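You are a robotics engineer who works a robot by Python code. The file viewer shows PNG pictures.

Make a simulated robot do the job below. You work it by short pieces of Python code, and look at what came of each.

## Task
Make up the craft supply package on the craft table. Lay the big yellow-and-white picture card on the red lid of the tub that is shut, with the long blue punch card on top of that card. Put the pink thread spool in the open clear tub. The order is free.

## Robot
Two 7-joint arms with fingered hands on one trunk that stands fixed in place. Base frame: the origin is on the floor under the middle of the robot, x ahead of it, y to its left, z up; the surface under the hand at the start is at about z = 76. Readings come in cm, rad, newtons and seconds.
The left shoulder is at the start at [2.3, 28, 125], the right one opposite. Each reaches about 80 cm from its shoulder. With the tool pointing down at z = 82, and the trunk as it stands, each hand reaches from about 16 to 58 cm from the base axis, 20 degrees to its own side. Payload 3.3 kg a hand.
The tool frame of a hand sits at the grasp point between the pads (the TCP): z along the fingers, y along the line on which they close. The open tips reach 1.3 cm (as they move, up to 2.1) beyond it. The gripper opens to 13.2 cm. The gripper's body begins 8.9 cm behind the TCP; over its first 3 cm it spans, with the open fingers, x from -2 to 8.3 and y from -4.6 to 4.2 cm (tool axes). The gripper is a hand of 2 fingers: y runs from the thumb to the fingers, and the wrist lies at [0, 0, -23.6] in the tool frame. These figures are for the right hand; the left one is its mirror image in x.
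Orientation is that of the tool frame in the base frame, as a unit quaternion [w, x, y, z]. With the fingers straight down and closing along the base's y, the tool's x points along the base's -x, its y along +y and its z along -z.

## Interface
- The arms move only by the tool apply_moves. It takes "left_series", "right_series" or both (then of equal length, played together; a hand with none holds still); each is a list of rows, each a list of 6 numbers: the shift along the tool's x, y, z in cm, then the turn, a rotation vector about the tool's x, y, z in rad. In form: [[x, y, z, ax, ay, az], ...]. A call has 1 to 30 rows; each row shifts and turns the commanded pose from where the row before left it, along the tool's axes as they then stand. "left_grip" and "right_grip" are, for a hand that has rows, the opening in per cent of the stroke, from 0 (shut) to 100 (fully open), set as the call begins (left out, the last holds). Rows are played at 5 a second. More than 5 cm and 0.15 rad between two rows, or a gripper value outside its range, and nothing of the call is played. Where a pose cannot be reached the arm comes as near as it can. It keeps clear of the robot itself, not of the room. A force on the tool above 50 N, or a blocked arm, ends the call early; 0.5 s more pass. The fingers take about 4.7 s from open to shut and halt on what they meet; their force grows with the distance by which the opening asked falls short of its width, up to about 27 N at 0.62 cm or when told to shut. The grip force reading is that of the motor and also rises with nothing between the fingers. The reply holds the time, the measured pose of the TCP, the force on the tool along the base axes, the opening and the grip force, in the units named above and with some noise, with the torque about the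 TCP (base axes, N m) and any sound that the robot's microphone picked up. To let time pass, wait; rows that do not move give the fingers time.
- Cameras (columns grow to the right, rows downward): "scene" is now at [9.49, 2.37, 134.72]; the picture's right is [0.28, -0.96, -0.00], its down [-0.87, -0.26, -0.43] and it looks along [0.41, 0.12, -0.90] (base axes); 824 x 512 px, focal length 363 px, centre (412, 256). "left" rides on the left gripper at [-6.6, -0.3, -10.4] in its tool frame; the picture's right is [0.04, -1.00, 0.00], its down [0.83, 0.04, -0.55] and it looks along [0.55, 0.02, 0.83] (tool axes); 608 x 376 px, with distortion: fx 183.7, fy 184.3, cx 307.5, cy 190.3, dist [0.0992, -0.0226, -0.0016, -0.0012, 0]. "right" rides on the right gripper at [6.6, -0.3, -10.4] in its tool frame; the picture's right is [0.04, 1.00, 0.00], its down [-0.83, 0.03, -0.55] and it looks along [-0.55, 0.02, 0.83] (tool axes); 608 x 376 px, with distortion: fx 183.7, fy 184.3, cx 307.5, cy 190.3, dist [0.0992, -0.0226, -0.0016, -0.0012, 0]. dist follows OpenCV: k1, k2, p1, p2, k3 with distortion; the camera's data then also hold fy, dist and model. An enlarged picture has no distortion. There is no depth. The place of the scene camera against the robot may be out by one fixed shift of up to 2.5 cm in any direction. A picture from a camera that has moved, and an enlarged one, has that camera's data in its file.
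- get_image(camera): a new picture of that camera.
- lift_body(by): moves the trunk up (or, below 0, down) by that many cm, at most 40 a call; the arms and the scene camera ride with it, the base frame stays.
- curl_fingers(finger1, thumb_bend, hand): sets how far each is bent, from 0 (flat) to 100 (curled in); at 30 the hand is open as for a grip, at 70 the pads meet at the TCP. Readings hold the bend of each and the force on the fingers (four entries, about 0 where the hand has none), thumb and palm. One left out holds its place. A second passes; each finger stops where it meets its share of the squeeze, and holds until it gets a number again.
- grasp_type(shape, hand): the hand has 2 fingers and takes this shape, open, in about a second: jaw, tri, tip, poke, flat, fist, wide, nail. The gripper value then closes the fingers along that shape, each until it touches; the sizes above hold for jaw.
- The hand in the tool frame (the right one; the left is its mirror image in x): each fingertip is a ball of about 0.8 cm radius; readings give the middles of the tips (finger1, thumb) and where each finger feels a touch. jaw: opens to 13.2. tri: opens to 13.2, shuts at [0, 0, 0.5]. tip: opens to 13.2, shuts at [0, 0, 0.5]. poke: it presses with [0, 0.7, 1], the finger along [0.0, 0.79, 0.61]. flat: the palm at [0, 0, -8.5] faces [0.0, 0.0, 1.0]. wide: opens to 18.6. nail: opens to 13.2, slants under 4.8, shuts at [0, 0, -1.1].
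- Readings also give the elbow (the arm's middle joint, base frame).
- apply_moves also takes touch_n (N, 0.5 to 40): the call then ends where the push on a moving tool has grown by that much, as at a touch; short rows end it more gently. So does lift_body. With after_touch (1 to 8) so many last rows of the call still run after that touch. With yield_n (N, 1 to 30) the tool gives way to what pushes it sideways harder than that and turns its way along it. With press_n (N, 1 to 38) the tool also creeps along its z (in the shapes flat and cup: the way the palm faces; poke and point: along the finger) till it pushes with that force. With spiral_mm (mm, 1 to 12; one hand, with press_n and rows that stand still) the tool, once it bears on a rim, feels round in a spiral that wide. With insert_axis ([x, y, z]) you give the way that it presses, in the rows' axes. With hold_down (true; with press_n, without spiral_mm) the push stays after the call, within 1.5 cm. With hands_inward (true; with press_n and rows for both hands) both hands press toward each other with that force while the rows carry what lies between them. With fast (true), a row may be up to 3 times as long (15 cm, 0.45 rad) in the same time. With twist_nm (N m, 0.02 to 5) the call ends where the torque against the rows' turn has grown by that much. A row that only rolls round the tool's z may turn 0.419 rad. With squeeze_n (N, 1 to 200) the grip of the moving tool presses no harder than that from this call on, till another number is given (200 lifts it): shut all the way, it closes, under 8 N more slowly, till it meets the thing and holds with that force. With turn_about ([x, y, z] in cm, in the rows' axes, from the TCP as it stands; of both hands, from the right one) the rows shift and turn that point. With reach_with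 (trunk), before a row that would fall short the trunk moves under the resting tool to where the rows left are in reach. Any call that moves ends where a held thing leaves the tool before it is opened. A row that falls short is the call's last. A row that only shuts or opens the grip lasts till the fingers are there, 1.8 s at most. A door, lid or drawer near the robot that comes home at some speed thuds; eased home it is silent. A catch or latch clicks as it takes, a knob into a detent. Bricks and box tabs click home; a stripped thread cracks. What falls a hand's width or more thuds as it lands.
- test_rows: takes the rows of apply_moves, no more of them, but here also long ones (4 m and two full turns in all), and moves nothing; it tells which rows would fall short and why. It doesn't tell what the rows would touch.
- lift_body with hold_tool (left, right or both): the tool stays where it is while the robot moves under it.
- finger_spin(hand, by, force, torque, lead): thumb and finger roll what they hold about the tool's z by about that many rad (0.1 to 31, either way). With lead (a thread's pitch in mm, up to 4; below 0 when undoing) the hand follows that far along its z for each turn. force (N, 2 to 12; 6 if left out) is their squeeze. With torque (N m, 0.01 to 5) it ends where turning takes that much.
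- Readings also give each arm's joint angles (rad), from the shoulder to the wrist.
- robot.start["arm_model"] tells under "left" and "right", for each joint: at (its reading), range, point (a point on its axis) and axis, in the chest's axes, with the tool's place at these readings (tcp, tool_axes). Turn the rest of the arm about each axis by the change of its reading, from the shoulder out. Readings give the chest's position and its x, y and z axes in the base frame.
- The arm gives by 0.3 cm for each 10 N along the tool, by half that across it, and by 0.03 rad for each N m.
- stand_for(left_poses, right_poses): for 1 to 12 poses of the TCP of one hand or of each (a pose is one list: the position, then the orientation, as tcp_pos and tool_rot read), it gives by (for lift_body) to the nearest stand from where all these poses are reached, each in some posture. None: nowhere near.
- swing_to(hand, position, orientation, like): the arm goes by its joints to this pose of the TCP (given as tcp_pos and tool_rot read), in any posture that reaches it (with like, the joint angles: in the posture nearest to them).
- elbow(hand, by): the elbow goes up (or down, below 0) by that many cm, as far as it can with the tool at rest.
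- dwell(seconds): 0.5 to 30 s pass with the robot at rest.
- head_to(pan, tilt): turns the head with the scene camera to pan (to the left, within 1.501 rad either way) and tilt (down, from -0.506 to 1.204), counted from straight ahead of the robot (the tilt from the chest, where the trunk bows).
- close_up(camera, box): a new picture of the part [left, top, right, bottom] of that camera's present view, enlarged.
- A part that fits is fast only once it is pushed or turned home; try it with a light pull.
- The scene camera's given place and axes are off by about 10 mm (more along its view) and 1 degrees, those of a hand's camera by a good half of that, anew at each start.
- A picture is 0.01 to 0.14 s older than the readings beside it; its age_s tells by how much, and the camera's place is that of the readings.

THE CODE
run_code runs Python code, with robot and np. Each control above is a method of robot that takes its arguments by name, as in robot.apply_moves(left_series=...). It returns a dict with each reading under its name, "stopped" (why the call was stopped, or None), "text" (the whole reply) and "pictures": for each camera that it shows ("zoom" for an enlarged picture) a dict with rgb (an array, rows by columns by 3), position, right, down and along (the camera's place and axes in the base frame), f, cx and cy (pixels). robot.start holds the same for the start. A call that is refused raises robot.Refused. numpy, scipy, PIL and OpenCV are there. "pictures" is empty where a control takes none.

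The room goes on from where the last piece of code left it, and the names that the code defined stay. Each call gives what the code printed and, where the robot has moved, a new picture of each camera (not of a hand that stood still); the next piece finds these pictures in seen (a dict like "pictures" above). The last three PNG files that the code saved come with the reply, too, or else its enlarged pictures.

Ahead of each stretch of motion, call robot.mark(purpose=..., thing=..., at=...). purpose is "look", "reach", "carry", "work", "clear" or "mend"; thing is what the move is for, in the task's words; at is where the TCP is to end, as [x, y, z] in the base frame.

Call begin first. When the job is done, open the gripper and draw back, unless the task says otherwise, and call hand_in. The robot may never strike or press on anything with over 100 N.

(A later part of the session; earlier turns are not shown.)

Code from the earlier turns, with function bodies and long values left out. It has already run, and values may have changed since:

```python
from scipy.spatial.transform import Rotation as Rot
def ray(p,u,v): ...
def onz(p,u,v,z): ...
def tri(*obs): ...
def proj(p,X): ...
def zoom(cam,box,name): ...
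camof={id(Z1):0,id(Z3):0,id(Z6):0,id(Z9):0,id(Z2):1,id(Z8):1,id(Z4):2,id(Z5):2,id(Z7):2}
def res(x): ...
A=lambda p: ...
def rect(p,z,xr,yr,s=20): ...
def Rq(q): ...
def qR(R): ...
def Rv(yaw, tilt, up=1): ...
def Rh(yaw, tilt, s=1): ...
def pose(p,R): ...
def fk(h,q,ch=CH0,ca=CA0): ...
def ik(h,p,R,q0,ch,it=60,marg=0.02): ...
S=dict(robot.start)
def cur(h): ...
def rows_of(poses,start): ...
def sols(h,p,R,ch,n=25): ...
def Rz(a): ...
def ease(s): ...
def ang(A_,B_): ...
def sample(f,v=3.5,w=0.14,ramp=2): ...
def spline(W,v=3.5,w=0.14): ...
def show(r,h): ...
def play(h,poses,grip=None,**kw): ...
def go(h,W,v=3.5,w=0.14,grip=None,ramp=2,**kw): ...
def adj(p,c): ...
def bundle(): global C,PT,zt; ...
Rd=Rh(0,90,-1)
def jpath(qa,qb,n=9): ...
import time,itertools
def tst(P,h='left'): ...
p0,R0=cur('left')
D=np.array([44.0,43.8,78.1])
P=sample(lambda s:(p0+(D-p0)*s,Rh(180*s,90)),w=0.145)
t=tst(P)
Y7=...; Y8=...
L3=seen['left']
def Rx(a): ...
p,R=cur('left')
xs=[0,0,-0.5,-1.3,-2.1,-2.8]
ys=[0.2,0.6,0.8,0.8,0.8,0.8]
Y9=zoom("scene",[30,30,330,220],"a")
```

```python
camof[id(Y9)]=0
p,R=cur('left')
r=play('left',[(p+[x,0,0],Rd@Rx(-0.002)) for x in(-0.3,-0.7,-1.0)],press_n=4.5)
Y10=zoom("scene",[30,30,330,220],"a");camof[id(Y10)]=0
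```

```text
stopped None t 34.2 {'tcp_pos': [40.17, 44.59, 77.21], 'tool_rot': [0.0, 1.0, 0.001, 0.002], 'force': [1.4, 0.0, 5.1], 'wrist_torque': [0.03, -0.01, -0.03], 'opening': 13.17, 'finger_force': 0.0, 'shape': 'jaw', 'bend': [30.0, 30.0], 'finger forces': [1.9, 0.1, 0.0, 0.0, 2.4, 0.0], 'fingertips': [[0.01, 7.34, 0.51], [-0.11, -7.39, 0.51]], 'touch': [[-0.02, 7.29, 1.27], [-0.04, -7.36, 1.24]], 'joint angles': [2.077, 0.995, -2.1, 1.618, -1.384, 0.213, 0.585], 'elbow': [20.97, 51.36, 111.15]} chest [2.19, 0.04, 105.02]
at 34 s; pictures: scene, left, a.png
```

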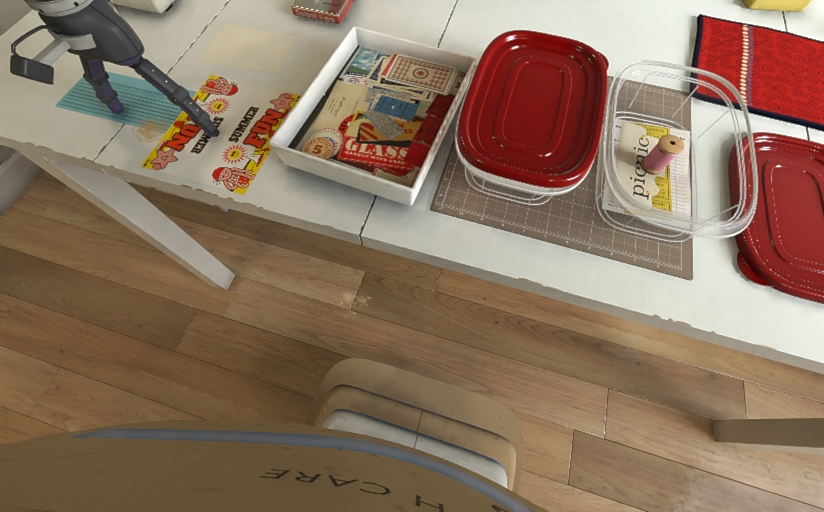

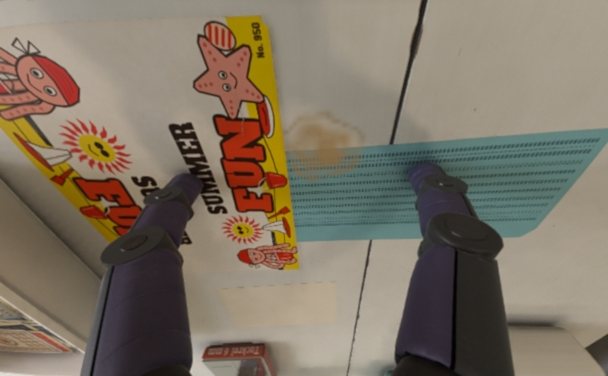

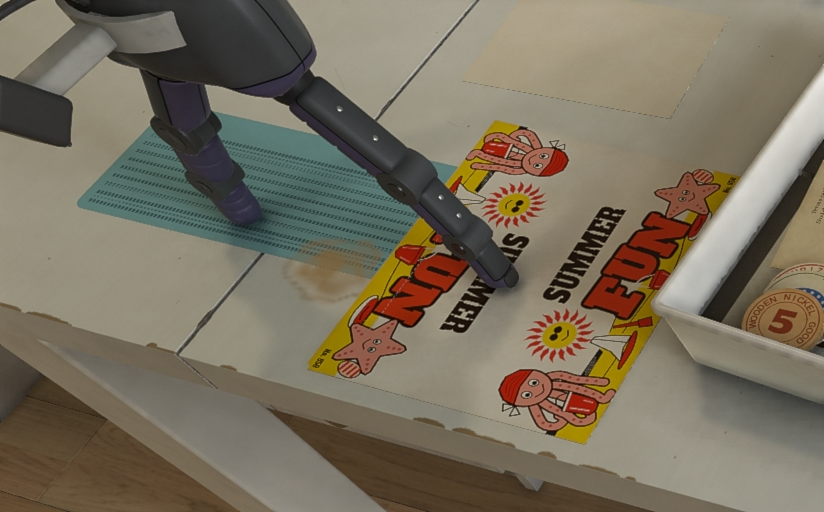

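```python
zoom("scene",[180,105,245,145],"a");zoom("scene",[85,85,150,125],"b");zoom("left",[130,140,250,215],"c")
for p,a,b in[(Y7,(316,360),(86,196)),(Y9,(312,365),(80,201)),(Y10,(307,369),(77,205))]:
    print(onz(A(p),*a,76.03),onz(A(p),*b,76.03))
```

```text
[32.95 43.54 76.03] [38.75 61.52 76.03]
[32.63 43.57 76.03] [38.36 61.61 76.03]
[32.34 43.64 76.03] [38.05 61.54 76.03]
at 34 s; pictures: a.png, b.png, c.png
```

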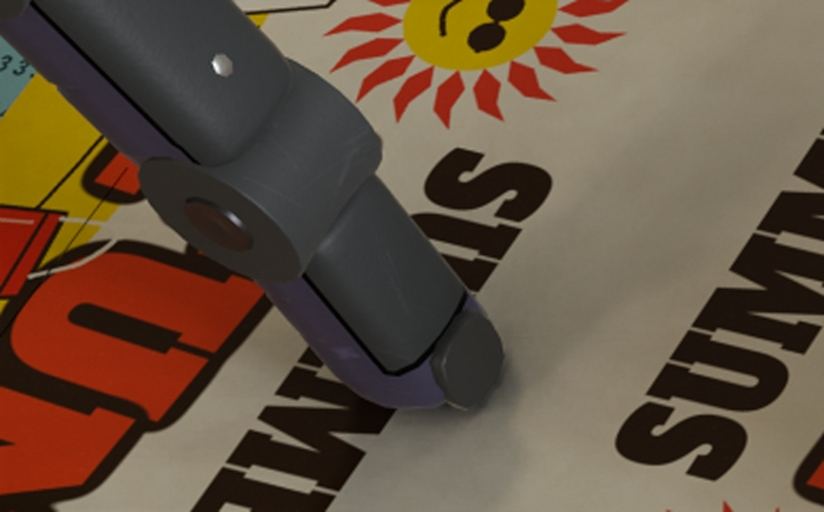

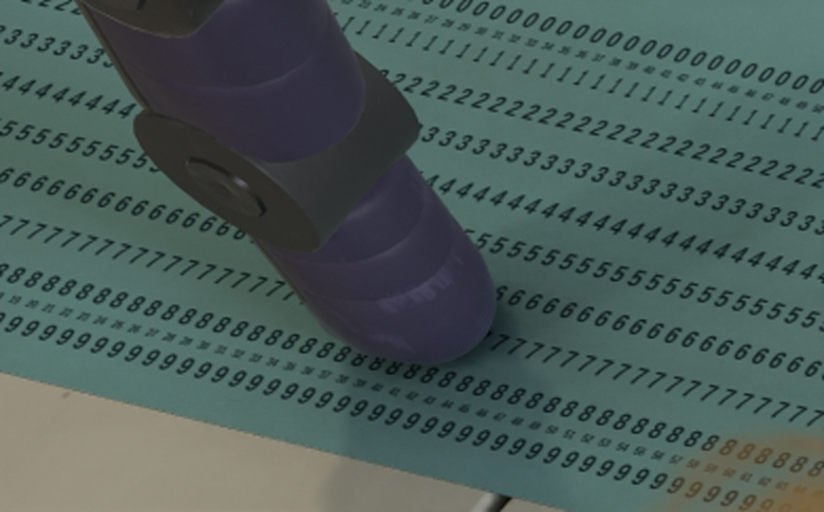

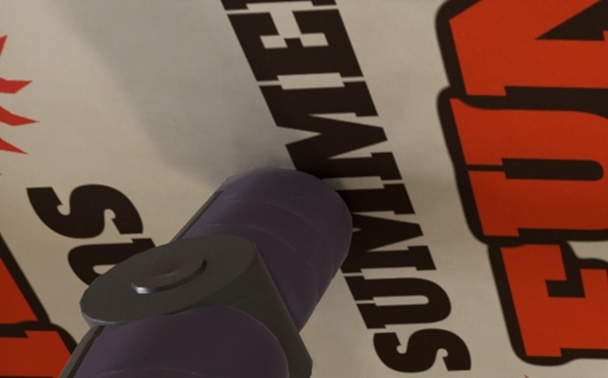

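```python
robot.mark(purpose="mend",thing="picture card and blue punch card",at=[43.8,44.4,76])
go('left',[([40.6,44.6,78.0],Rd),([43.8,44.4,78.3],Rd)],v=2.5,ramp=1)
r=robot.grasp_type(shape="wide",hand="left");show(r,'left')
```

```text
3 rows
stopped None t 35.2 {'tcp_pos': [43.8, 44.37, 78.05], 'tool_rot': [0.001, 1.0, 0.0, -0.005], 'force': [-0.2, -0.7, 0.7], 'wrist_torque': [0.02, -0.05, 0.0], 'opening': 13.22, 'finger_force': 0.0, 'shape': 'jaw', 'bend': [30.0, 30.0], 'finger forces': [0.1, 0.0, 0.1, 0.1, 0.0, 0.1], 'fingertips': [[-0.01, 7.47, 0.43], [-0.11, -7.39, 0.51]], 'joint angles': [2.082, 0.845, -2.183, 1.4, -1.34, 0.326, 0.506], 'elbow': [23.85, 47.95, 111.98]} chest [2.23, 0.06, 105.03]
stopped None t 36.1 {'tcp_pos': [43.8, 44.37, 78.05], 'tool_rot': [0.0, 1.0, 0.0, -0.004], 'force': [0.6, 0.2, 0.8], 'wrist_torque': [0.04, 0.01, -0.03], 'opening': 18.6, 'finger_force': 0.1, 'shape': 'wide', 'bend': [2.0, 0.0], 'finger forces': [0.0, 0.1, 0.1, 0.0, 0.1, 0.0], 'fingertips': [[0.04, 10.19, -1.17], [-0.01, -9.99, -1.48]], 'joint angles': [2.084, 0.846, -2.182, 1.403, -1.339, 0.323, 0.51], 'elbow': [23.76, 48.16, 111.88]} chest [2.22, 0.06, 105.03]
at 36 s; pictures: scene, left
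```

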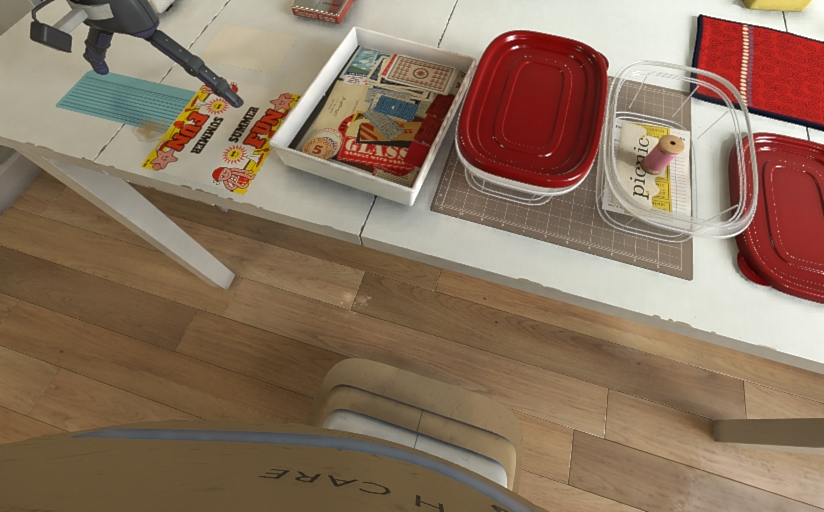

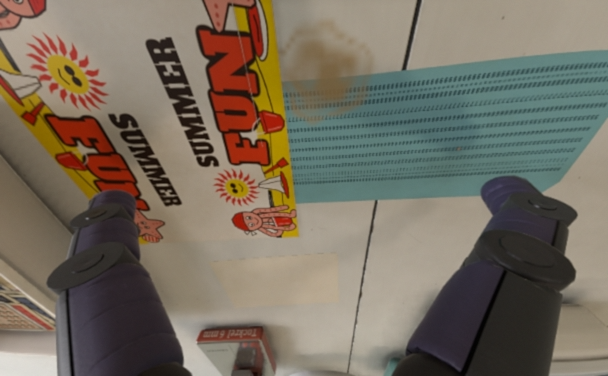

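```python
p,R=cur('left')
zs=[0.3,0.7,1.1,1.35,1.55,1.75,1.95,2.15,2.35,2.55]
r=play('left',[(p+[0,0,-z],Rd@Rx(-0.010*min(1,(i+1)/3))) for i,z in enumerate(zs)],grip=90,touch_n=2.5)
```

```text
stopped stopped in row 10 (left hand): the force on the tool changed by as much as was asked; the commanded pose now lies on the row's line, as far along as the tool got t 38.5 {'tcp_pos': [43.87, 44.4, 76.14], 'tool_rot': [0.006, 1.0, 0.0, 0.002], 'force': [0.9, -0.9, 2.1], 'wrist_torque': [0.17, 0.03, 0.0], 'opening': 16.72, 'finger_force': 0.0, 'shape': 'wide', 'bend': [13.0, 3.0], 'finger forces': [0.0, 0.0, 0.0, 0.1, 1.6, 0.0], 'fingertips': [[0.1, 9.2, -0.56], [0.0, -9.3, -0.76]], 'touch': [None, [0.05, -9.25, -0.04]], 'joint angles': [2.033, 0.866, -2.173, 1.41, -1.29, 0.295, 0.515], 'elbow': [23.72, 48.52, 111.01]} chest [2.21, 0.05, 105.03]
at 39 s; pictures: scene, left
```

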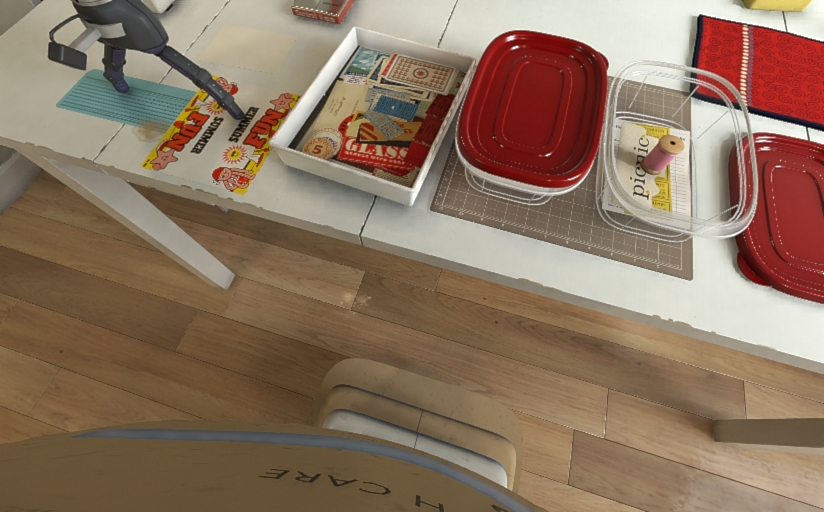

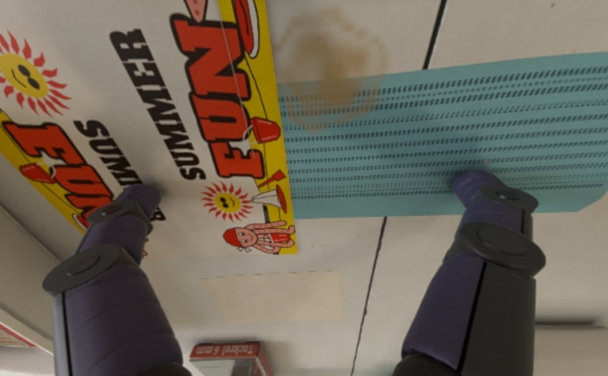

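```python
robot.mark(purpose="work",thing="picture card and blue punch card, slid to the table edge",at=[38.6,45,75.6])
p,R=cur('left')
r=play('left',[(p+[x,0,0],Rd@Rx(-0.007)) for x in(0,-0.2,-0.6,-1.1,-1.6,-2.0)],press_n=4)
Y11=zoom("scene",[30,30,330,220],"a");camof[id(Y11)]=0
```

```text
stopped None t 40.2 {'tcp_pos': [41.77, 44.41, 76.03], 'tool_rot': [0.001, 1.0, -0.003, 0.0], 'force': [2.2, 0.8, 3.9], 'wrist_torque': [0.16, -0.04, -0.06], 'opening': 16.87, 'finger_force': 0.0, 'shape': 'wide', 'bend': [13.0, 2.0], 'finger forces': [0.9, 0.0, 0.0, 0.0, 2.5, 0.0], 'fingertips': [[0.0, 9.21, -0.64], [-0.01, -9.18, -0.73]], 'touch': [[-0.01, 9.18, 0.06], [0.0, -9.21, -0.03]], 'joint angles': [2.053, 0.927, -2.161, 1.524, -1.312, 0.25, 0.557], 'elbow': [22.32, 49.87, 110.74]} chest [2.2, 0.03, 105.03]
at 40 s; pictures: scene, left, a.png
```

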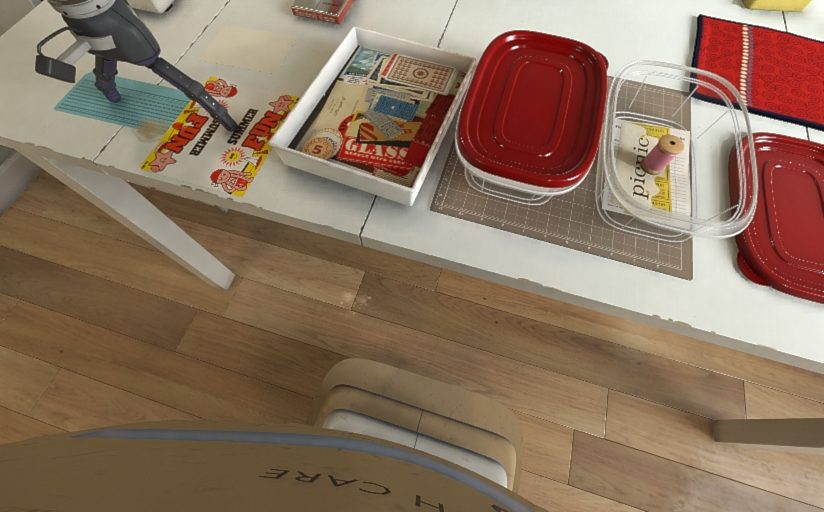

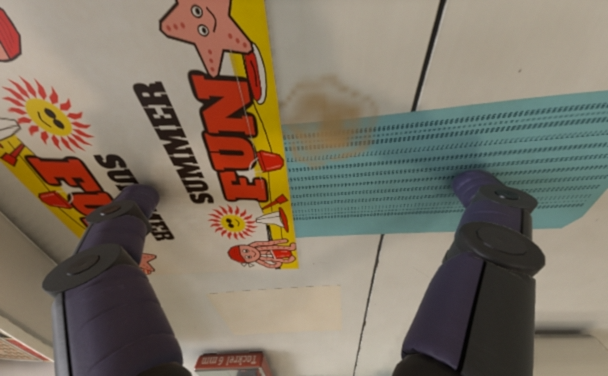

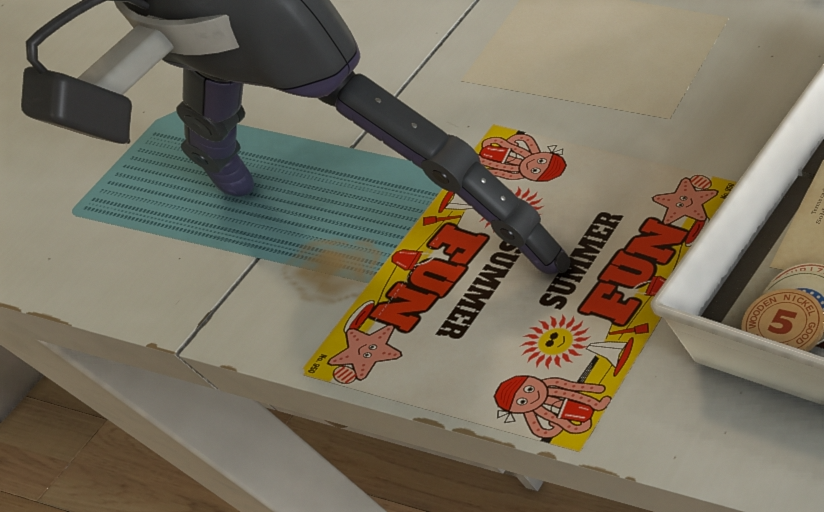

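```python
zt=76.03
c=[onz(A(Y11),*uv,zt) for uv in[(302,374),(580,451),(492,124),(72,213),(157,119)]];print(c,'cream',onz(A(Y11),463,81,zt),onz(A(Y11),670,118,zt))
far=c[2][0];yc=(c[0][1]+c[1][1])/2;print(far,yc)
Re=Rd@Rx(0.025)
E=np.array([far+1.1,yc+9.2,76.3])
robot.mark(purpose="mend",thing="big yellow-and-white picture card",at=E.tolist())
p,R=cur('left')
go('left',[(p+[0.3,0,0.9],R),((p+E)/2+[0,0,1.5],Re),(E+[0,0,0.7],Re)],v=2.5,ramp=2)
r=play('left',[(E+[0,0,0.7-0.2*i],Re) for i in range(1,8)],touch_n=2)
Y12=zoom("scene",[30,30,330,220],"a");camof[id(Y12)]=0
```

```text
[array([32.03, 43.72, 76.03]), array([32.  , 28.85, 76.03]), array([49.98, 43.88, 76.03]), array([37.52, 61.44, 76.03]), array([44.82, 61.81, 76.03])] cream [52.59 47.26 76.03] [53.34 34.68 76.03]
49.975433701057504 36.28470878577818
7 rows
stopped None t 42.9 {'tcp_pos': [51.18, 45.66, 76.82], 'tool_rot': [-0.01, 1.0, 0.002, -0.001], 'force': [-0.1, -0.1, 0.6], 'wrist_torque': [0.03, -0.01, 0.05], 'opening': 16.81, 'finger_force': 0.1, 'shape': 'wide', 'bend': [13.0, 4.0], 'finger forces': [0.1, 0.0, 0.1, 0.1, 0.0, 0.1], 'fingertips': [[0.03, 9.17, -0.64], [-0.01, -9.18, -0.73]], 'joint angles': [1.901, 0.501, -2.327, 0.726, -1.292, 0.593, 0.236], 'elbow': [29.88, 40.24, 109.25]} chest [2.27, 0.04, 105.03]
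stopped stopped in row 6 (left hand): the force on the tool changed by as much as was asked; the commanded pose now lies on the row's line, as far along as the tool got t 44.6 {'tcp_pos': [50.93, 45.57, 76.19], 'tool_rot': [-0.009, 1.0, 0.003, 0.0], 'force': [-0.2, 0.3, 1.2], 'wrist_torque': [0.01, 0.05, 0.01], 'opening': 16.62, 'finger_force': 0.1, 'shape': 'wide', 'bend': [14.0, 5.0], 'finger forces': [0.3, 0.0, 0.0, 0.1, 0.1, 0.0], 'fingertips': [[0.08, 9.23, -0.77], [-0.01, -9.18, -0.73]], 'touch': [[0.02, 9.2, 0.09], None], 'joint angles': [1.894, 0.517, -2.3, 0.754, -1.286, 0.564, 0.25], 'elbow': [30.0, 40.83, 109.19]} chest [2.26, 0.03, 105.03]
at 45 s; pictures: scene, left, a.png
```

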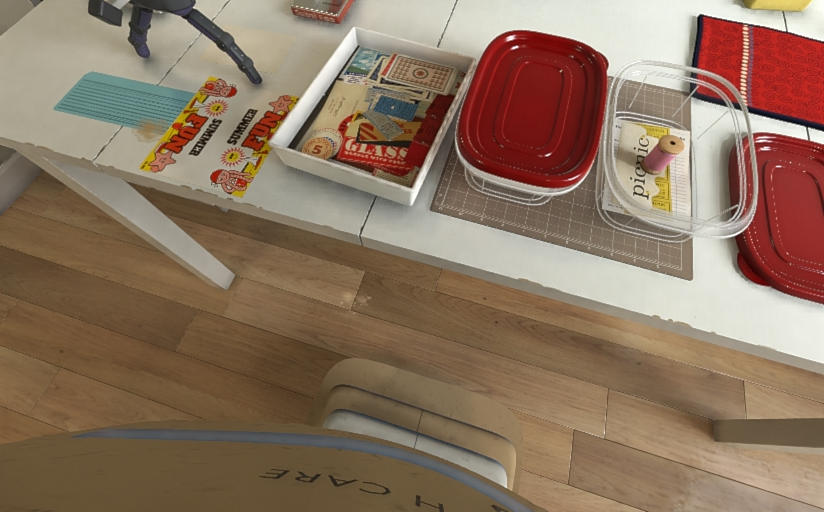

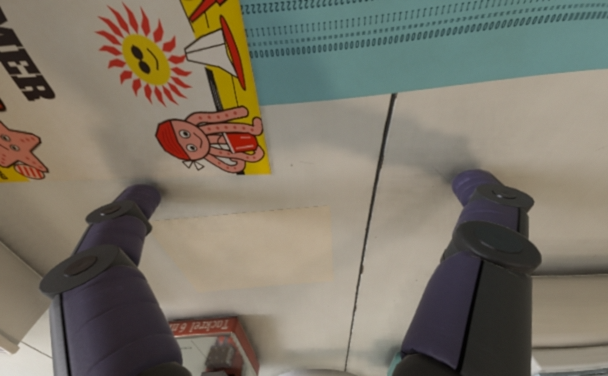

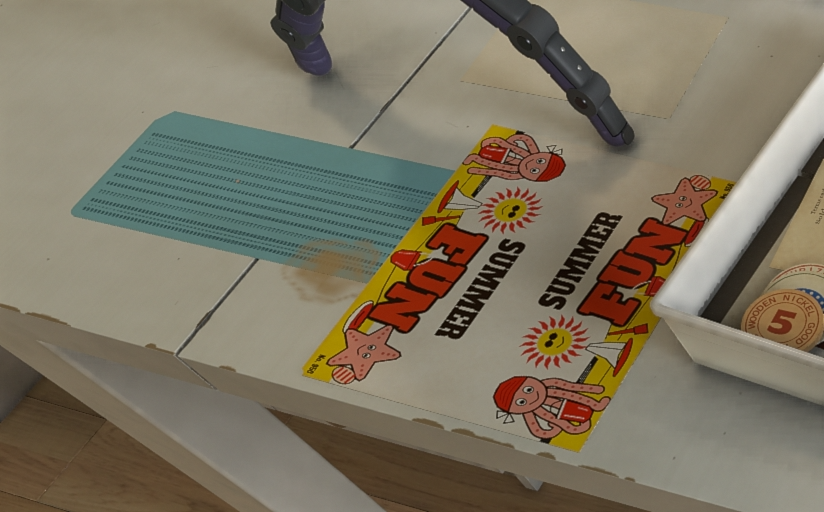

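```python
robot.mark(purpose="work",thing="big yellow-and-white picture card",at=[45.3,45.6,76.2])
p,R=cur('left');Re=Rd@Rx(0.028)
r=play('left',[(p+[-x,0,0.03],Re) for x in(0.1,0.4,0.8,1.3,1.9,2.5,3.1,3.7,4.3,4.9,5.35,5.6)],press_n=2.5)
Y13=zoom("scene",[30,50,330,240],"a");camof[id(Y13)]=0
```

```text
stopped None t 47.4 {'tcp_pos': [45.19, 45.37, 76.17], 'tool_rot': [-0.013, 1.0, 0.0, 0.002], 'force': [1.0, 0.0, 3.6], 'wrist_torque': [-0.28, -0.02, 0.13], 'opening': 16.62, 'finger_force': 0.0, 'shape': 'wide', 'bend': [14.0, 5.0], 'finger forces': [3.1, 0.0, 0.1, 0.1, 0.1, 0.0], 'fingertips': [[0.02, 9.06, -0.69], [-0.01, -9.18, -0.73]], 'touch': [[0.05, 9.2, 0.01], None], 'joint angles': [1.988, 0.813, -2.131, 1.293, -1.333, 0.276, 0.452], 'elbow': [24.87, 47.4, 110.5]} chest [2.22, 0.05, 105.03]
at 47 s; pictures: scene, left, a.png
```

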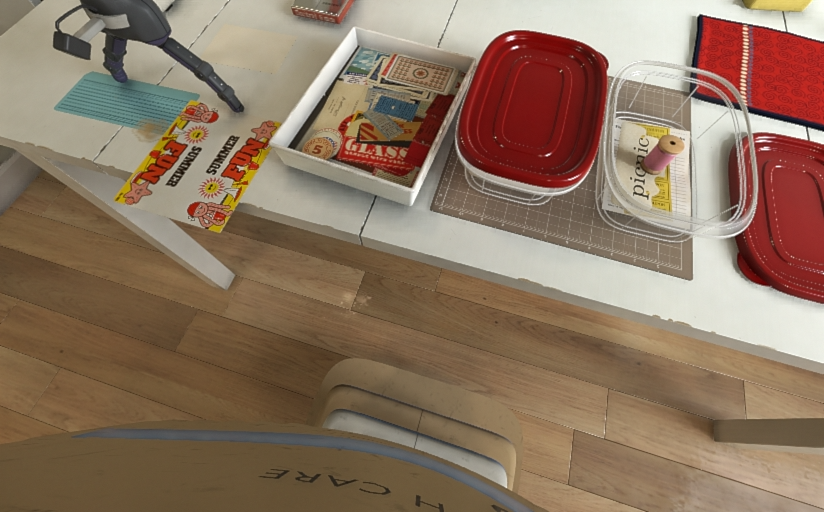

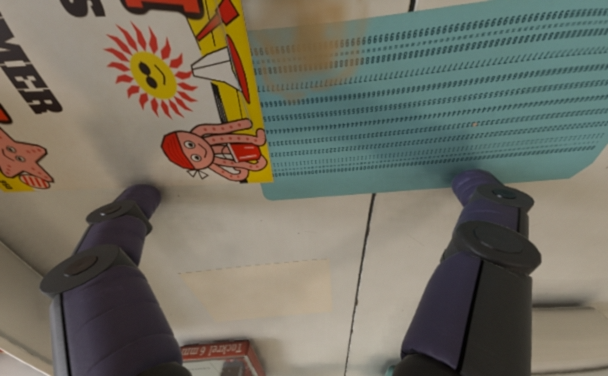

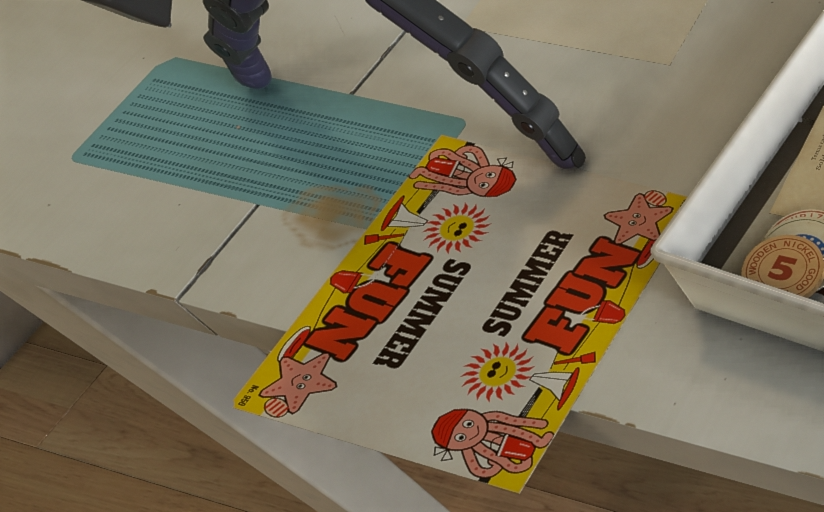

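```python
c=[onz(A(Y13),*uv,zt) for uv in[(233,404),(519,493),(440,135),(71,160),(175,57),(467,119)]];print(c,'edge',onz(A(Y13),176,302,zt-.2),onz(A(Y13),800,478,zt-.2))
def hand_spheres(op):
    h=op/2+0.8;out=[]
    for s in(1,-1):
        J=np.array([[0,s*3.3,-10],[0,s*(3.5+0.36*h),-5],[0,s*(2.2+0.7*h),-1.3],[0,s*h,0.5]])
        for a,b,r in zip(J,J[1:],(1.4,1.2,0.85)):
            out+=[(a+(b-a)*t,r) for t in(0,.33,.66,1)]
        out+=[(np.array([0,s*2.3,z]),2.4) for z in(-10.5,-12.5)]
    out+=[(np.array([0,0,z]),4.8) for z in(-15,-18,-21,-24,-28)]+[(np.array([-7,0,z]),2.5) for z in(-11,-13)]
    return np.array([o[0] for o in out]),np.array([o[1] for o in out])
BOX={'table':([31.2,-90,72.5],[90,71,76]),'leg':([31.5,61,0],[38,68,73]),'box':([36.2,7,76],[62,27,80]),'tub':([38.2,-10.6,76],[63.6,5.7,83.5])}
def clear(P,ops,boxes):
    out={}
    for i,((p,R),op) in enumerate(zip(P,ops)):
        c_,r_=hand_spheres(op);X=p+c_@R.T
        for k,(lo,hi) in boxes.items():
            d=(np.linalg.norm(X-np.clip(X,lo,hi),axis=1)-r_).min()
            if k not in out or d<out[k][0]:out[k]=(round(float(d),1),i)
    return out
p,R=cur('left')
POST=[([28.2,36.5,76.1],Rv(-50,0)),([29,35,81],Rv(-52,0)),([36,27,88],Rv(-60,0)),([38,15,88],Rv(-60,0)),([37,-2,83.7],Rv(-50,0))]
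cands=[[([32,40,82],Rv(-90,80)),([24,35,80],Rv(-90,52)),([22,32,76.5],Rv(-85,12))],
       [([32,40,82],Rv(-90,80)),([24,35,79.5],Rv(-90,52)),([22,34,76],Rv(-80,18))],
       [([32,40,82],Rv(-90,80)),([24,34,79],Rv(-90,52)),([22,31,75],Rv(-85,15))],
       [([32,40,82],Rv(-95,80)),([24,35,79],Rv(-97,55)),([22,31,74.5],Rv(-90,20))],
       [([32,38,82],Rv(-90,80)),([24,32,79],Rv(-88,52)),([22.5,30,76],Rv(-80,15))]]
for m in cands:
  for end in([([24.5,37.5,76.1],Rv(-50,0))],[([24,39.5,76.1],Rv(-52,0))]):
    W=[(p+[0,0,1.5],R)]+[(np.array(a,float),b) for a,b in m+end]
    P=sample(spline(W));ops=[max(3.5,16.6-2.8*0.2*i) for i in range(len(P))]
    print(len(P),clear(P,ops,{**BOX,'card':([27,28.8,76],[45,43.8,76.1])}),tst([W[0]]+P[1::2]+[P[-1]]+POST))
```

```text
[array([26.96, 43.9 , 76.03]), array([26.69, 29.01, 76.03]), array([44.76, 43.97, 76.03]), array([37.45, 61.43, 76.03]), array([45.66, 61.27, 76.03]), array([46.23, 43.22, 76.03])] edge [31.26 50.44 75.83] [31.12 17.57 75.83]
20 {'table': (0.7, 0), 'leg': (9.6, 0), 'box': (6.1, 4), 'tub': (26.1, 6), 'card': (0.6, 0)} every row is in reach
20 {'table': (0.7, 0), 'leg': (9.6, 0), 'box': (6.0, 4), 'tub': (26.2, 6), 'card': (0.6, 0)} every row is in reach
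19 {'table': (0.7, 0), 'leg': (9.6, 0), 'box': (6.1, 4), 'tub': (26.0, 6), 'card': (0.6, 0)} every row is in reach
19 {'table': (0.7, 0), 'leg': (9.6, 0), 'box': (6.0, 4), 'tub': (26.0, 6), 'card': (0.6, 0)} left hand would fall short: row 9 (row 9: joint 3 at its end (1 is at the shoulder); short by 0.4 cm and 0.052 rad; another posture of the arm reaches the last pose; with reach_with the robot looks for a place 
20 {'table': (0.7, 0), 'leg': (9.6, 1), 'box': (6.1, 4), 'tub': (25.7, 7), 'card': (0.5, 7)} every row is in reach
19 {'table': (0.8, 0), 'leg': (9.6, 0), 'box': (6.1, 4), 'tub': (25.6, 7), 'card': (0.6, 6)} every row is in reach
20 {'table': (0.8, 0), 'leg': (9.6, 0), 'box': (6.2, 3), 'tub': (26.4, 5), 'card': (0.5, 7)} every row is in reach
20 {'table': (0.8, 0), 'leg': (9.6, 0), 'box': (6.3, 3), 'tub': (26.4, 5), 'card': (0.3, 7)} every row is in reach
19 {'table': (0.7, 0), 'leg': (9.7, 0), 'box': (4.6, 4), 'tub': (23.7, 6), 'card': (0.6, 0)} every row is in reach
19 {'table': (0.7, 0), 'leg': (9.7, 0), 'box': (4.6, 4), 'tub': (23.8, 7), 'card': (0.6, 7)} every row is in reach
at 47 s; pictures: scene
```

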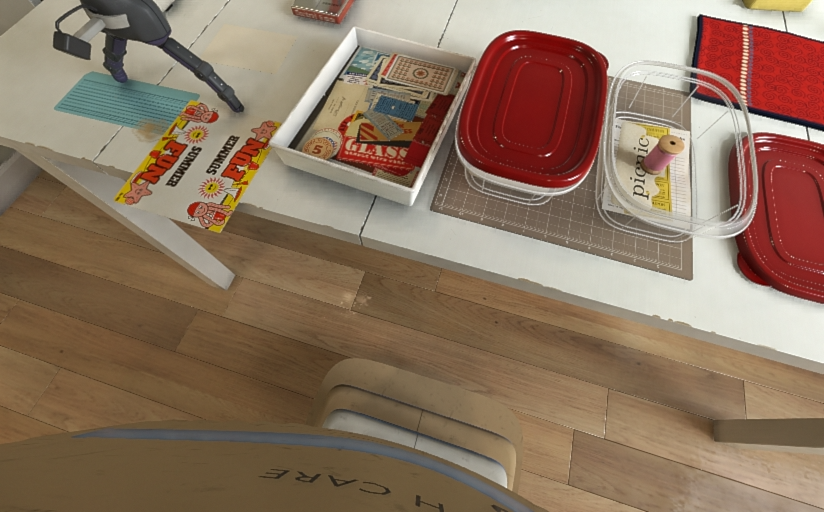

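```python
p,R=cur('left')
m=[([31,40,83],Rv(-90,81)),([23,34.5,80.7],Rv(-90,54)),([21.8,32,76.3],Rv(-85,13)),([24.5,38,76.1],Rv(-50,0))]
W=[(p+[0,0,1.6],R)]+[(np.array(a,float),b) for a,b in m]
P=sample(spline(W));ops=[max(3.5,16.6-2.8*0.2*i) for i in range(len(P))]
cl=clear(P[2:],ops[2:],{**BOX,'card':([26.7,28.8,76],[45,44,76.1])});t=tst([W[0]]+P+POST);print(len(P),cl,t)
if t.startswith('every') and min(v[0] for v in cl.values())>=1.0:
    robot.mark(purpose="reach",thing="big yellow-and-white picture card",at=[27.9,36.8,76.1])
    play('left',[(p+[0.1,0,0.6],R),W[0]])
    play('left',P,grip=19)
    Y14=zoom("scene",[0,100,330,305],"a");camof[id(Y14)]=0
```

```text
20 {'table': (3.2, 0), 'leg': (10.6, 0), 'box': (6.7, 1), 'tub': (26.4, 4), 'card': (2.0, 5)} left hand would fall short: row 9, 10 (row 9: joint 3, 5 at its end (1 is at the shoulder); short by 1.4 cm and 0.052 rad; another posture of the arm reaches the last pose; with reach_with the robot looks for a
at 47 s; pictures: scene
```

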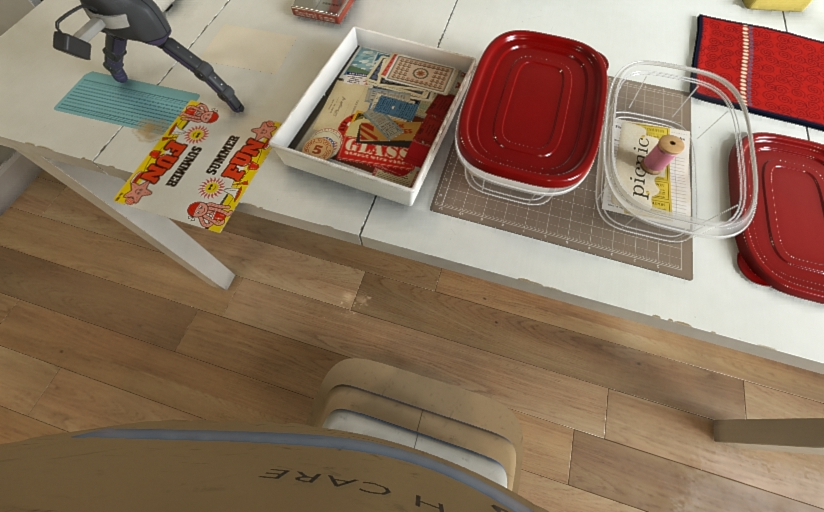

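```python
p,R=cur('left');good=[]
for a,b,c_ in itertools.product([([31,39,83],Rv(-92,72)),([31,38,82.5],Rv(-98,76)),([31,36,83.5],Rv(-92,65))],[([23.5,33,80],Rv(-92,46)),([23,32,79.5],Rv(-98,50)),([23.5,31,80],Rv(-90,40))],[([21.8,32,76.3],Rv(-85,13)),([22,31,75.5],Rv(-83,10))]):
    W=[(p+[0,0,1.6],R)]+[(np.array(u,float),v) for u,v in[a,b,c_,([24.5,38,76.1],Rv(-50,0))]]
    P=sample(spline(W));ops=[max(3.5,16.6-2.8*0.2*i) for i in range(len(P))]
    cl=clear(P[2:],ops[2:],{**BOX,'card':([26.7,28.8,76],[45,44,76.1])});t=tst([W[0]]+P+POST);print(len(good),len(P),cl['card'],cl['table'],cl['box'],t[:110]);good.append((W,P))
```

```text
0 19 (0.6, 5) (2.8, 0) (6.5, 1) every row is in reach
1 19 (0.7, 5) (2.8, 0) (6.5, 1) every row is in reach
2 20 (0.5, 5) (2.9, 0) (6.7, 1) every row is in reach
3 20 (0.5, 5) (2.9, 0) (6.7, 1) every row is in reach
4 19 (0.4, 5) (2.6, 0) (6.6, 1) every row is in reach
5 19 (0.4, 5) (2.6, 0) (6.6, 1) every row is in reach
6 20 (0.6, 5) (2.5, 0) (5.4, 1) every row is in reach
7 20 (0.6, 5) (2.5, 0) (5.4, 1) every row is in reach
8 20 (0.3, 5) (2.7, 4) (5.6, 1) every row is in reach
9 20 (0.3, 5) (2.8, 4) (5.6, 1) every row is in reach
10 20 (0.3, 6) (2.4, 0) (5.6, 1) every row is in reach
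11 20 (0.4, 6) (2.4, 0) (5.6, 1) every row is in reach
12 19 (0.3, 5) (2.8, 4) (5.2, 1) every row is in reach
13 19 (0.4, 5) (2.8, 4) (5.2, 1) every row is in reach
14 20 (0.6, 5) (2.8, 4) (5.4, 1) every row is in reach
15 20 (0.6, 5) (2.8, 4) (5.4, 1) every row is in reach
16 19 (0.6, 5) (2.7, 0) (5.5, 1) every row is in reach
17 19 (0.6, 5) (2.7, 0) (5.4, 1) every row is in reach
at 47 s; pictures: scene
```

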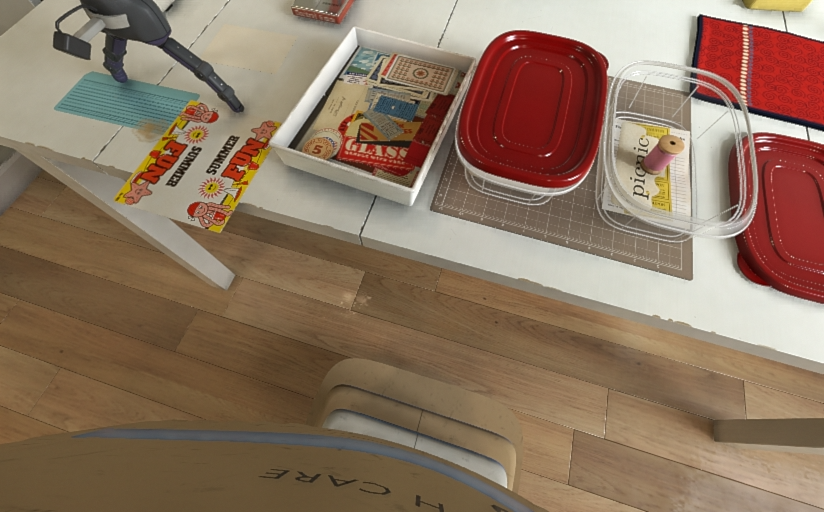

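```python
p,R=cur('left')
for m in [[([31,38,84],Rv(-96,72)),([23,32.5,81.5],Rv(-95,48)),([21.8,31.5,76],Rv(-85,13))],
          [([31,37,84.5],Rv(-96,68)),([23,31,82],Rv(-95,44)),([21.8,31,76],Rv(-85,13))]]:
    W=[(p+[0,0,1.6],R)]+[(np.array(u,float),v) for u,v in m+[([24.5,38,76.1],Rv(-50,0))]]
    P=sample(spline(W));ops=[max(3.5,16.6-2.8*0.2*i) for i in range(len(P))]
    cl=clear(P[2:],ops[2:],{**BOX,'card':([26.7,28.8,76],[45,44,76.1])});t=tst([W[0]]+P+POST);print(len(P),cl,t)
    if t.startswith('every') and min(v[0] for v in cl.values())>=1.5:
        robot.mark(purpose="reach",thing="big yellow-and-white picture card",at=[27.9,36.8,76.1])
        play('left',[(p+[0.1,0,0.6],R),W[0]])
        play('left',P,grip=19)
        Y14=zoom("scene",[0,100,330,305],"a");camof[id(Y14)]=0
        break
```

```text
20 {'table': (3.3, 0), 'leg': (10.9, 11), 'box': (6.4, 1), 'tub': (25.3, 5), 'card': (2.0, 5)} every row is in reach
stopped None t 48.9 {'tcp_pos': [45.28, 45.33, 77.75], 'tool_rot': [-0.017, 1.0, -0.002, -0.001], 'force': [-0.4, 0.3, 0.4], 'wrist_torque': [0.04, 0.02, -0.01], 'opening': 16.61, 'finger_force': 0.1, 'shape': 'wide', 'bend': [13.0, 5.0], 'finger forces': [0.0, 0.1, 0.1, 0.0, 0.0, 0.0], 'fingertips': [[-0.02, 9.21, -0.68], [-0.01, -9.18, -0.73]], 'joint angles': [2.021, 0.803, -2.129, 1.281, -1.374, 0.291, 0.436], 'elbow': [24.92, 47.39, 111.47]} chest [2.24, 0.06, 105.03]
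stopped None t 53.5 {'tcp_pos': [24.46, 38.19, 76.03], 'tool_rot': [0.666, 0.664, 0.24, 0.24], 'force': [0.5, -0.1, 0.3], 'wrist_torque': [-0.02, 0.02, 0.02], 'opening': 3.68, 'finger_force': 0.2, 'shape': 'wide', 'bend': [59.0, 59.0], 'finger forces': [0.1, 0.0, 0.0, 0.0, 0.0, 0.0], 'fingertips': [[-0.01, 2.55, 0.48], [0.04, -2.66, 0.44]], 'joint angles': [0.01, 1.405, -1.545, 1.548, 1.454, 0.876, 1.349], 'elbow': [3.08, 56.12, 97.48]} chest [2.02, 0.17, 104.97]
at 54 s; pictures: scene, left, a.png
```

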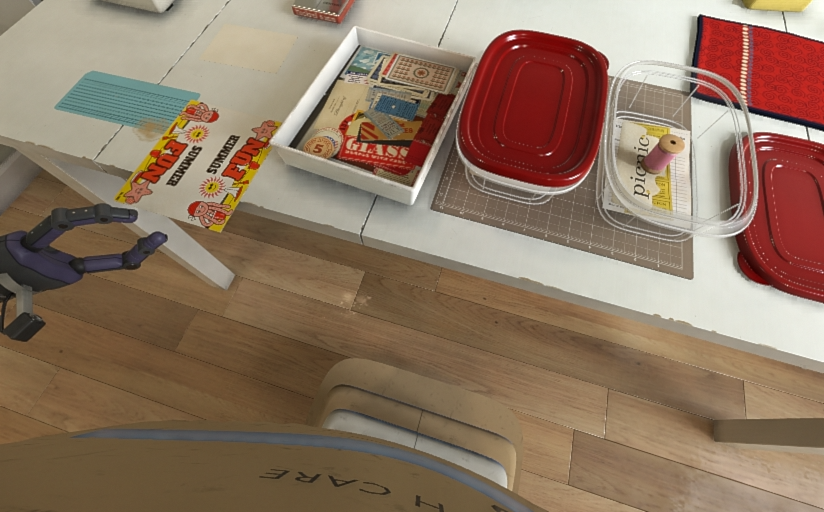

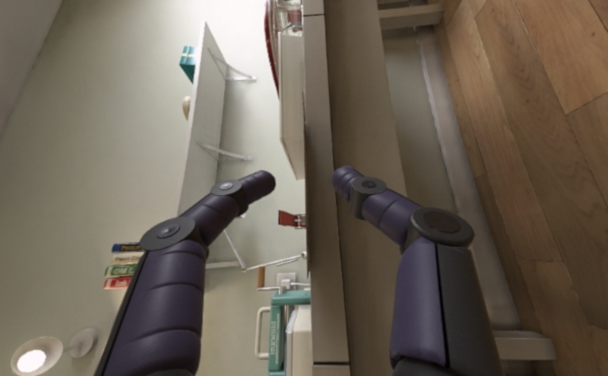

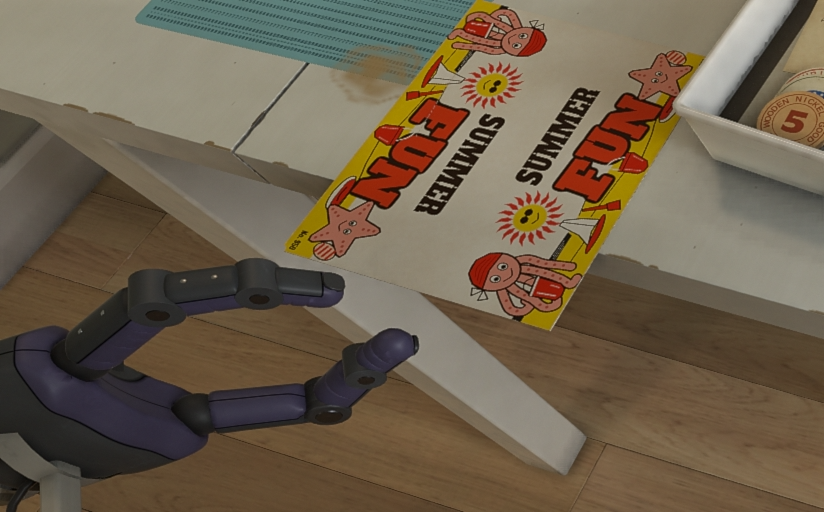

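```python
p,R=cur('left')
for tp,uv in zip(S['left_fingertips'],[(327,288),(396,347)]):
    X=p+R@tp;print(X,onz(A(Y14),*uv,X[2]))
Rc=Rv(-50,0);G=np.array([28.35,36.45,76.25])-0.5*Rc[:,2]
go('left',[(G,Rc)],v=1.5,grip=12)
r=robot.apply_moves(left_series=[[0]*6],left_grip=0,squeeze_n=15);show(r,'left')
Y15=zoom("scene",[0,80,330,285],"a");camof[id(Y15)]=0
Y16=zoom("left",[200,60,420,300],"b")
```

```text
[24.76 37.82 78.58] [24.75 37.85 78.58]
[24.77 37.87 73.37] [24.46 37.83 73.37]
5 rows
stopped None t 54.8 {'tcp_pos': [28.04, 36.66, 76.24], 'tool_rot': [0.663, 0.665, 0.244, 0.244], 'force': [0.1, -0.5, 0.1], 'wrist_torque': [-0.01, 0.0, -0.01], 'opening': 2.25, 'finger_force': 0.0, 'shape': 'wide', 'bend': [63.0, 63.0], 'finger forces': [0.0, 0.0, 0.0, 0.1, 0.0, 0.0], 'fingertips': [[-0.02, 1.93, 0.52], [0.06, -2.0, 0.36]], 'joint angles': [0.11, 1.429, -1.515, 1.637, 1.255, 0.834, 1.255], 'elbow': [4.06, 56.46, 97.85]} chest [2.04, 0.16, 104.98]
stopped None t 56.1 {'tcp_pos': [28.02, 36.69, 76.24], 'tool_rot': [0.663, 0.665, 0.243, 0.244], 'force': [-0.1, -0.3, 0.9], 'mean force': [0.1, 0.05, 0.03], 'wrist_torque': [-0.03, -0.05, 0.01], 'opening': 0.0, 'finger_force': 14.8, 'shape': 'wide', 'bend': [71.0, 70.0], 'finger forces': [6.3, 0.0, 0.0, 0.0, 6.3, 0.0], 'fingertips': [[-0.05, 0.55, 0.54], [-0.06, -0.72, 0.43]], 'touch': [[0.04, -0.01, 0.5], [0.03, -0.1, 0.48]], 'joint angles': [0.11, 1.431, -1.515, 1.639, 1.255, 0.834, 1.255], 'elbow': [4.06, 56.46, 97.85]} chest [2.04, 0.16, 104.98]
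at 56 s; pictures: scene, left, a.png, b.png
```

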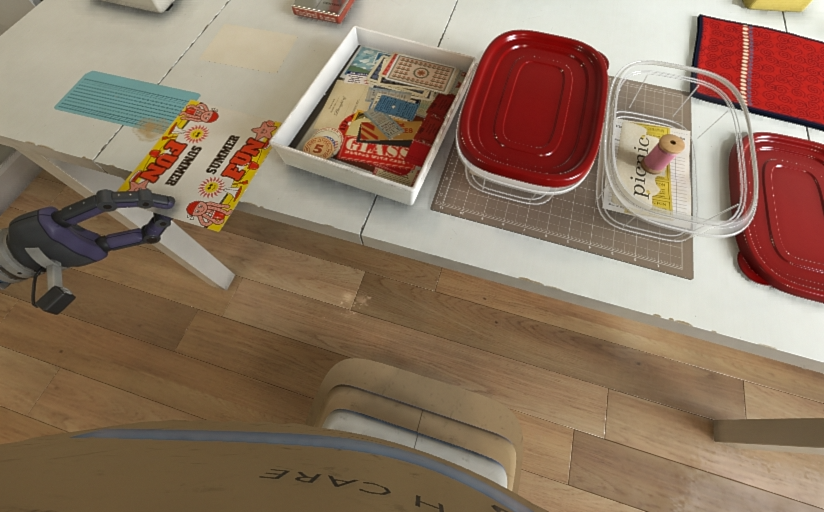

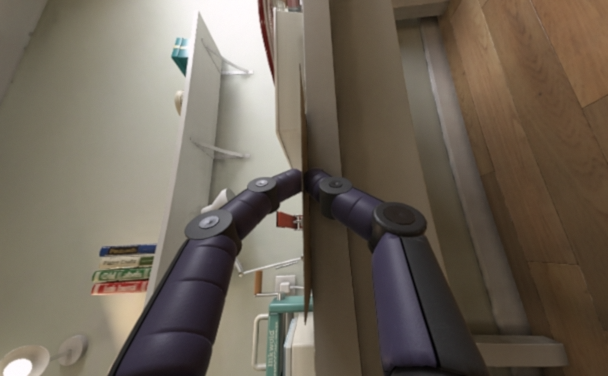

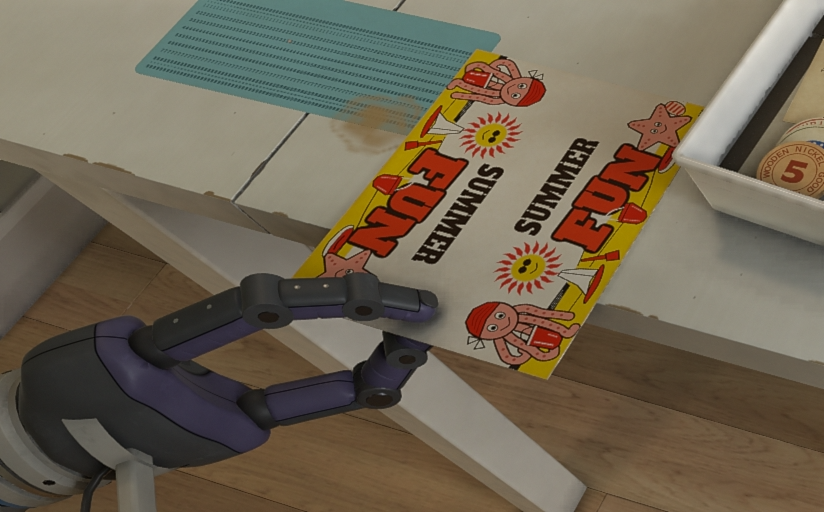

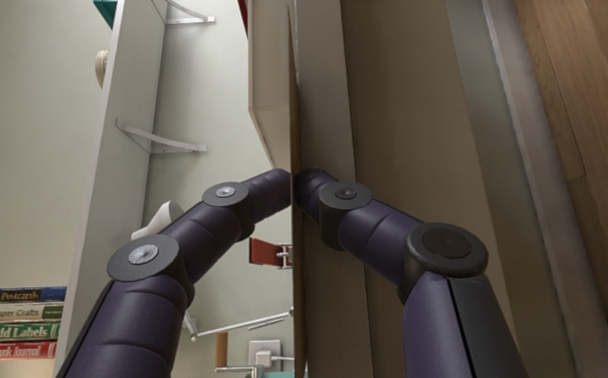

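```python
robot.mark(purpose="carry",thing="big yellow-and-white picture card",at=[36.9,-2.1,83.9])
pG,RG=cur('left')
go('left',[(pG+[0.2,0,3],Rc),([31,35,86],Rc)],v=2.2)
Y17=zoom("scene",[0,0,400,250],"a");camof[id(Y17)]=0
Y18=zoom("left",[170,30,450,340],"b");camof[id(Y18)]=1
```

```text
7 rows
stopped None t 58.0 {'tcp_pos': [31.12, 35.05, 85.95], 'tool_rot': [0.666, 0.663, 0.242, 0.241], 'force': [0.5, 0.7, 0.0], 'wrist_torque': [0.02, -0.02, 0.01], 'opening': 0.0, 'finger_force': 14.9, 'shape': 'wide', 'bend': [71.0, 71.0], 'finger forces': [13.3, 0.0, 0.0, 0.1, 13.3, 0.0], 'fingertips': [[-0.05, 0.55, 0.54], [-0.06, -0.72, 0.43]], 'touch': [[-0.01, -0.09, 0.4], [0.01, -0.13, 0.4]], 'joint angles': [0.178, 1.738, -1.408, 2.025, 1.058, 0.742, 1.203], 'elbow': [4.12, 57.18, 107.08]} chest [2.05, 0.16, 104.98]
at 58 s; pictures: scene, left, a.png, b.png
```

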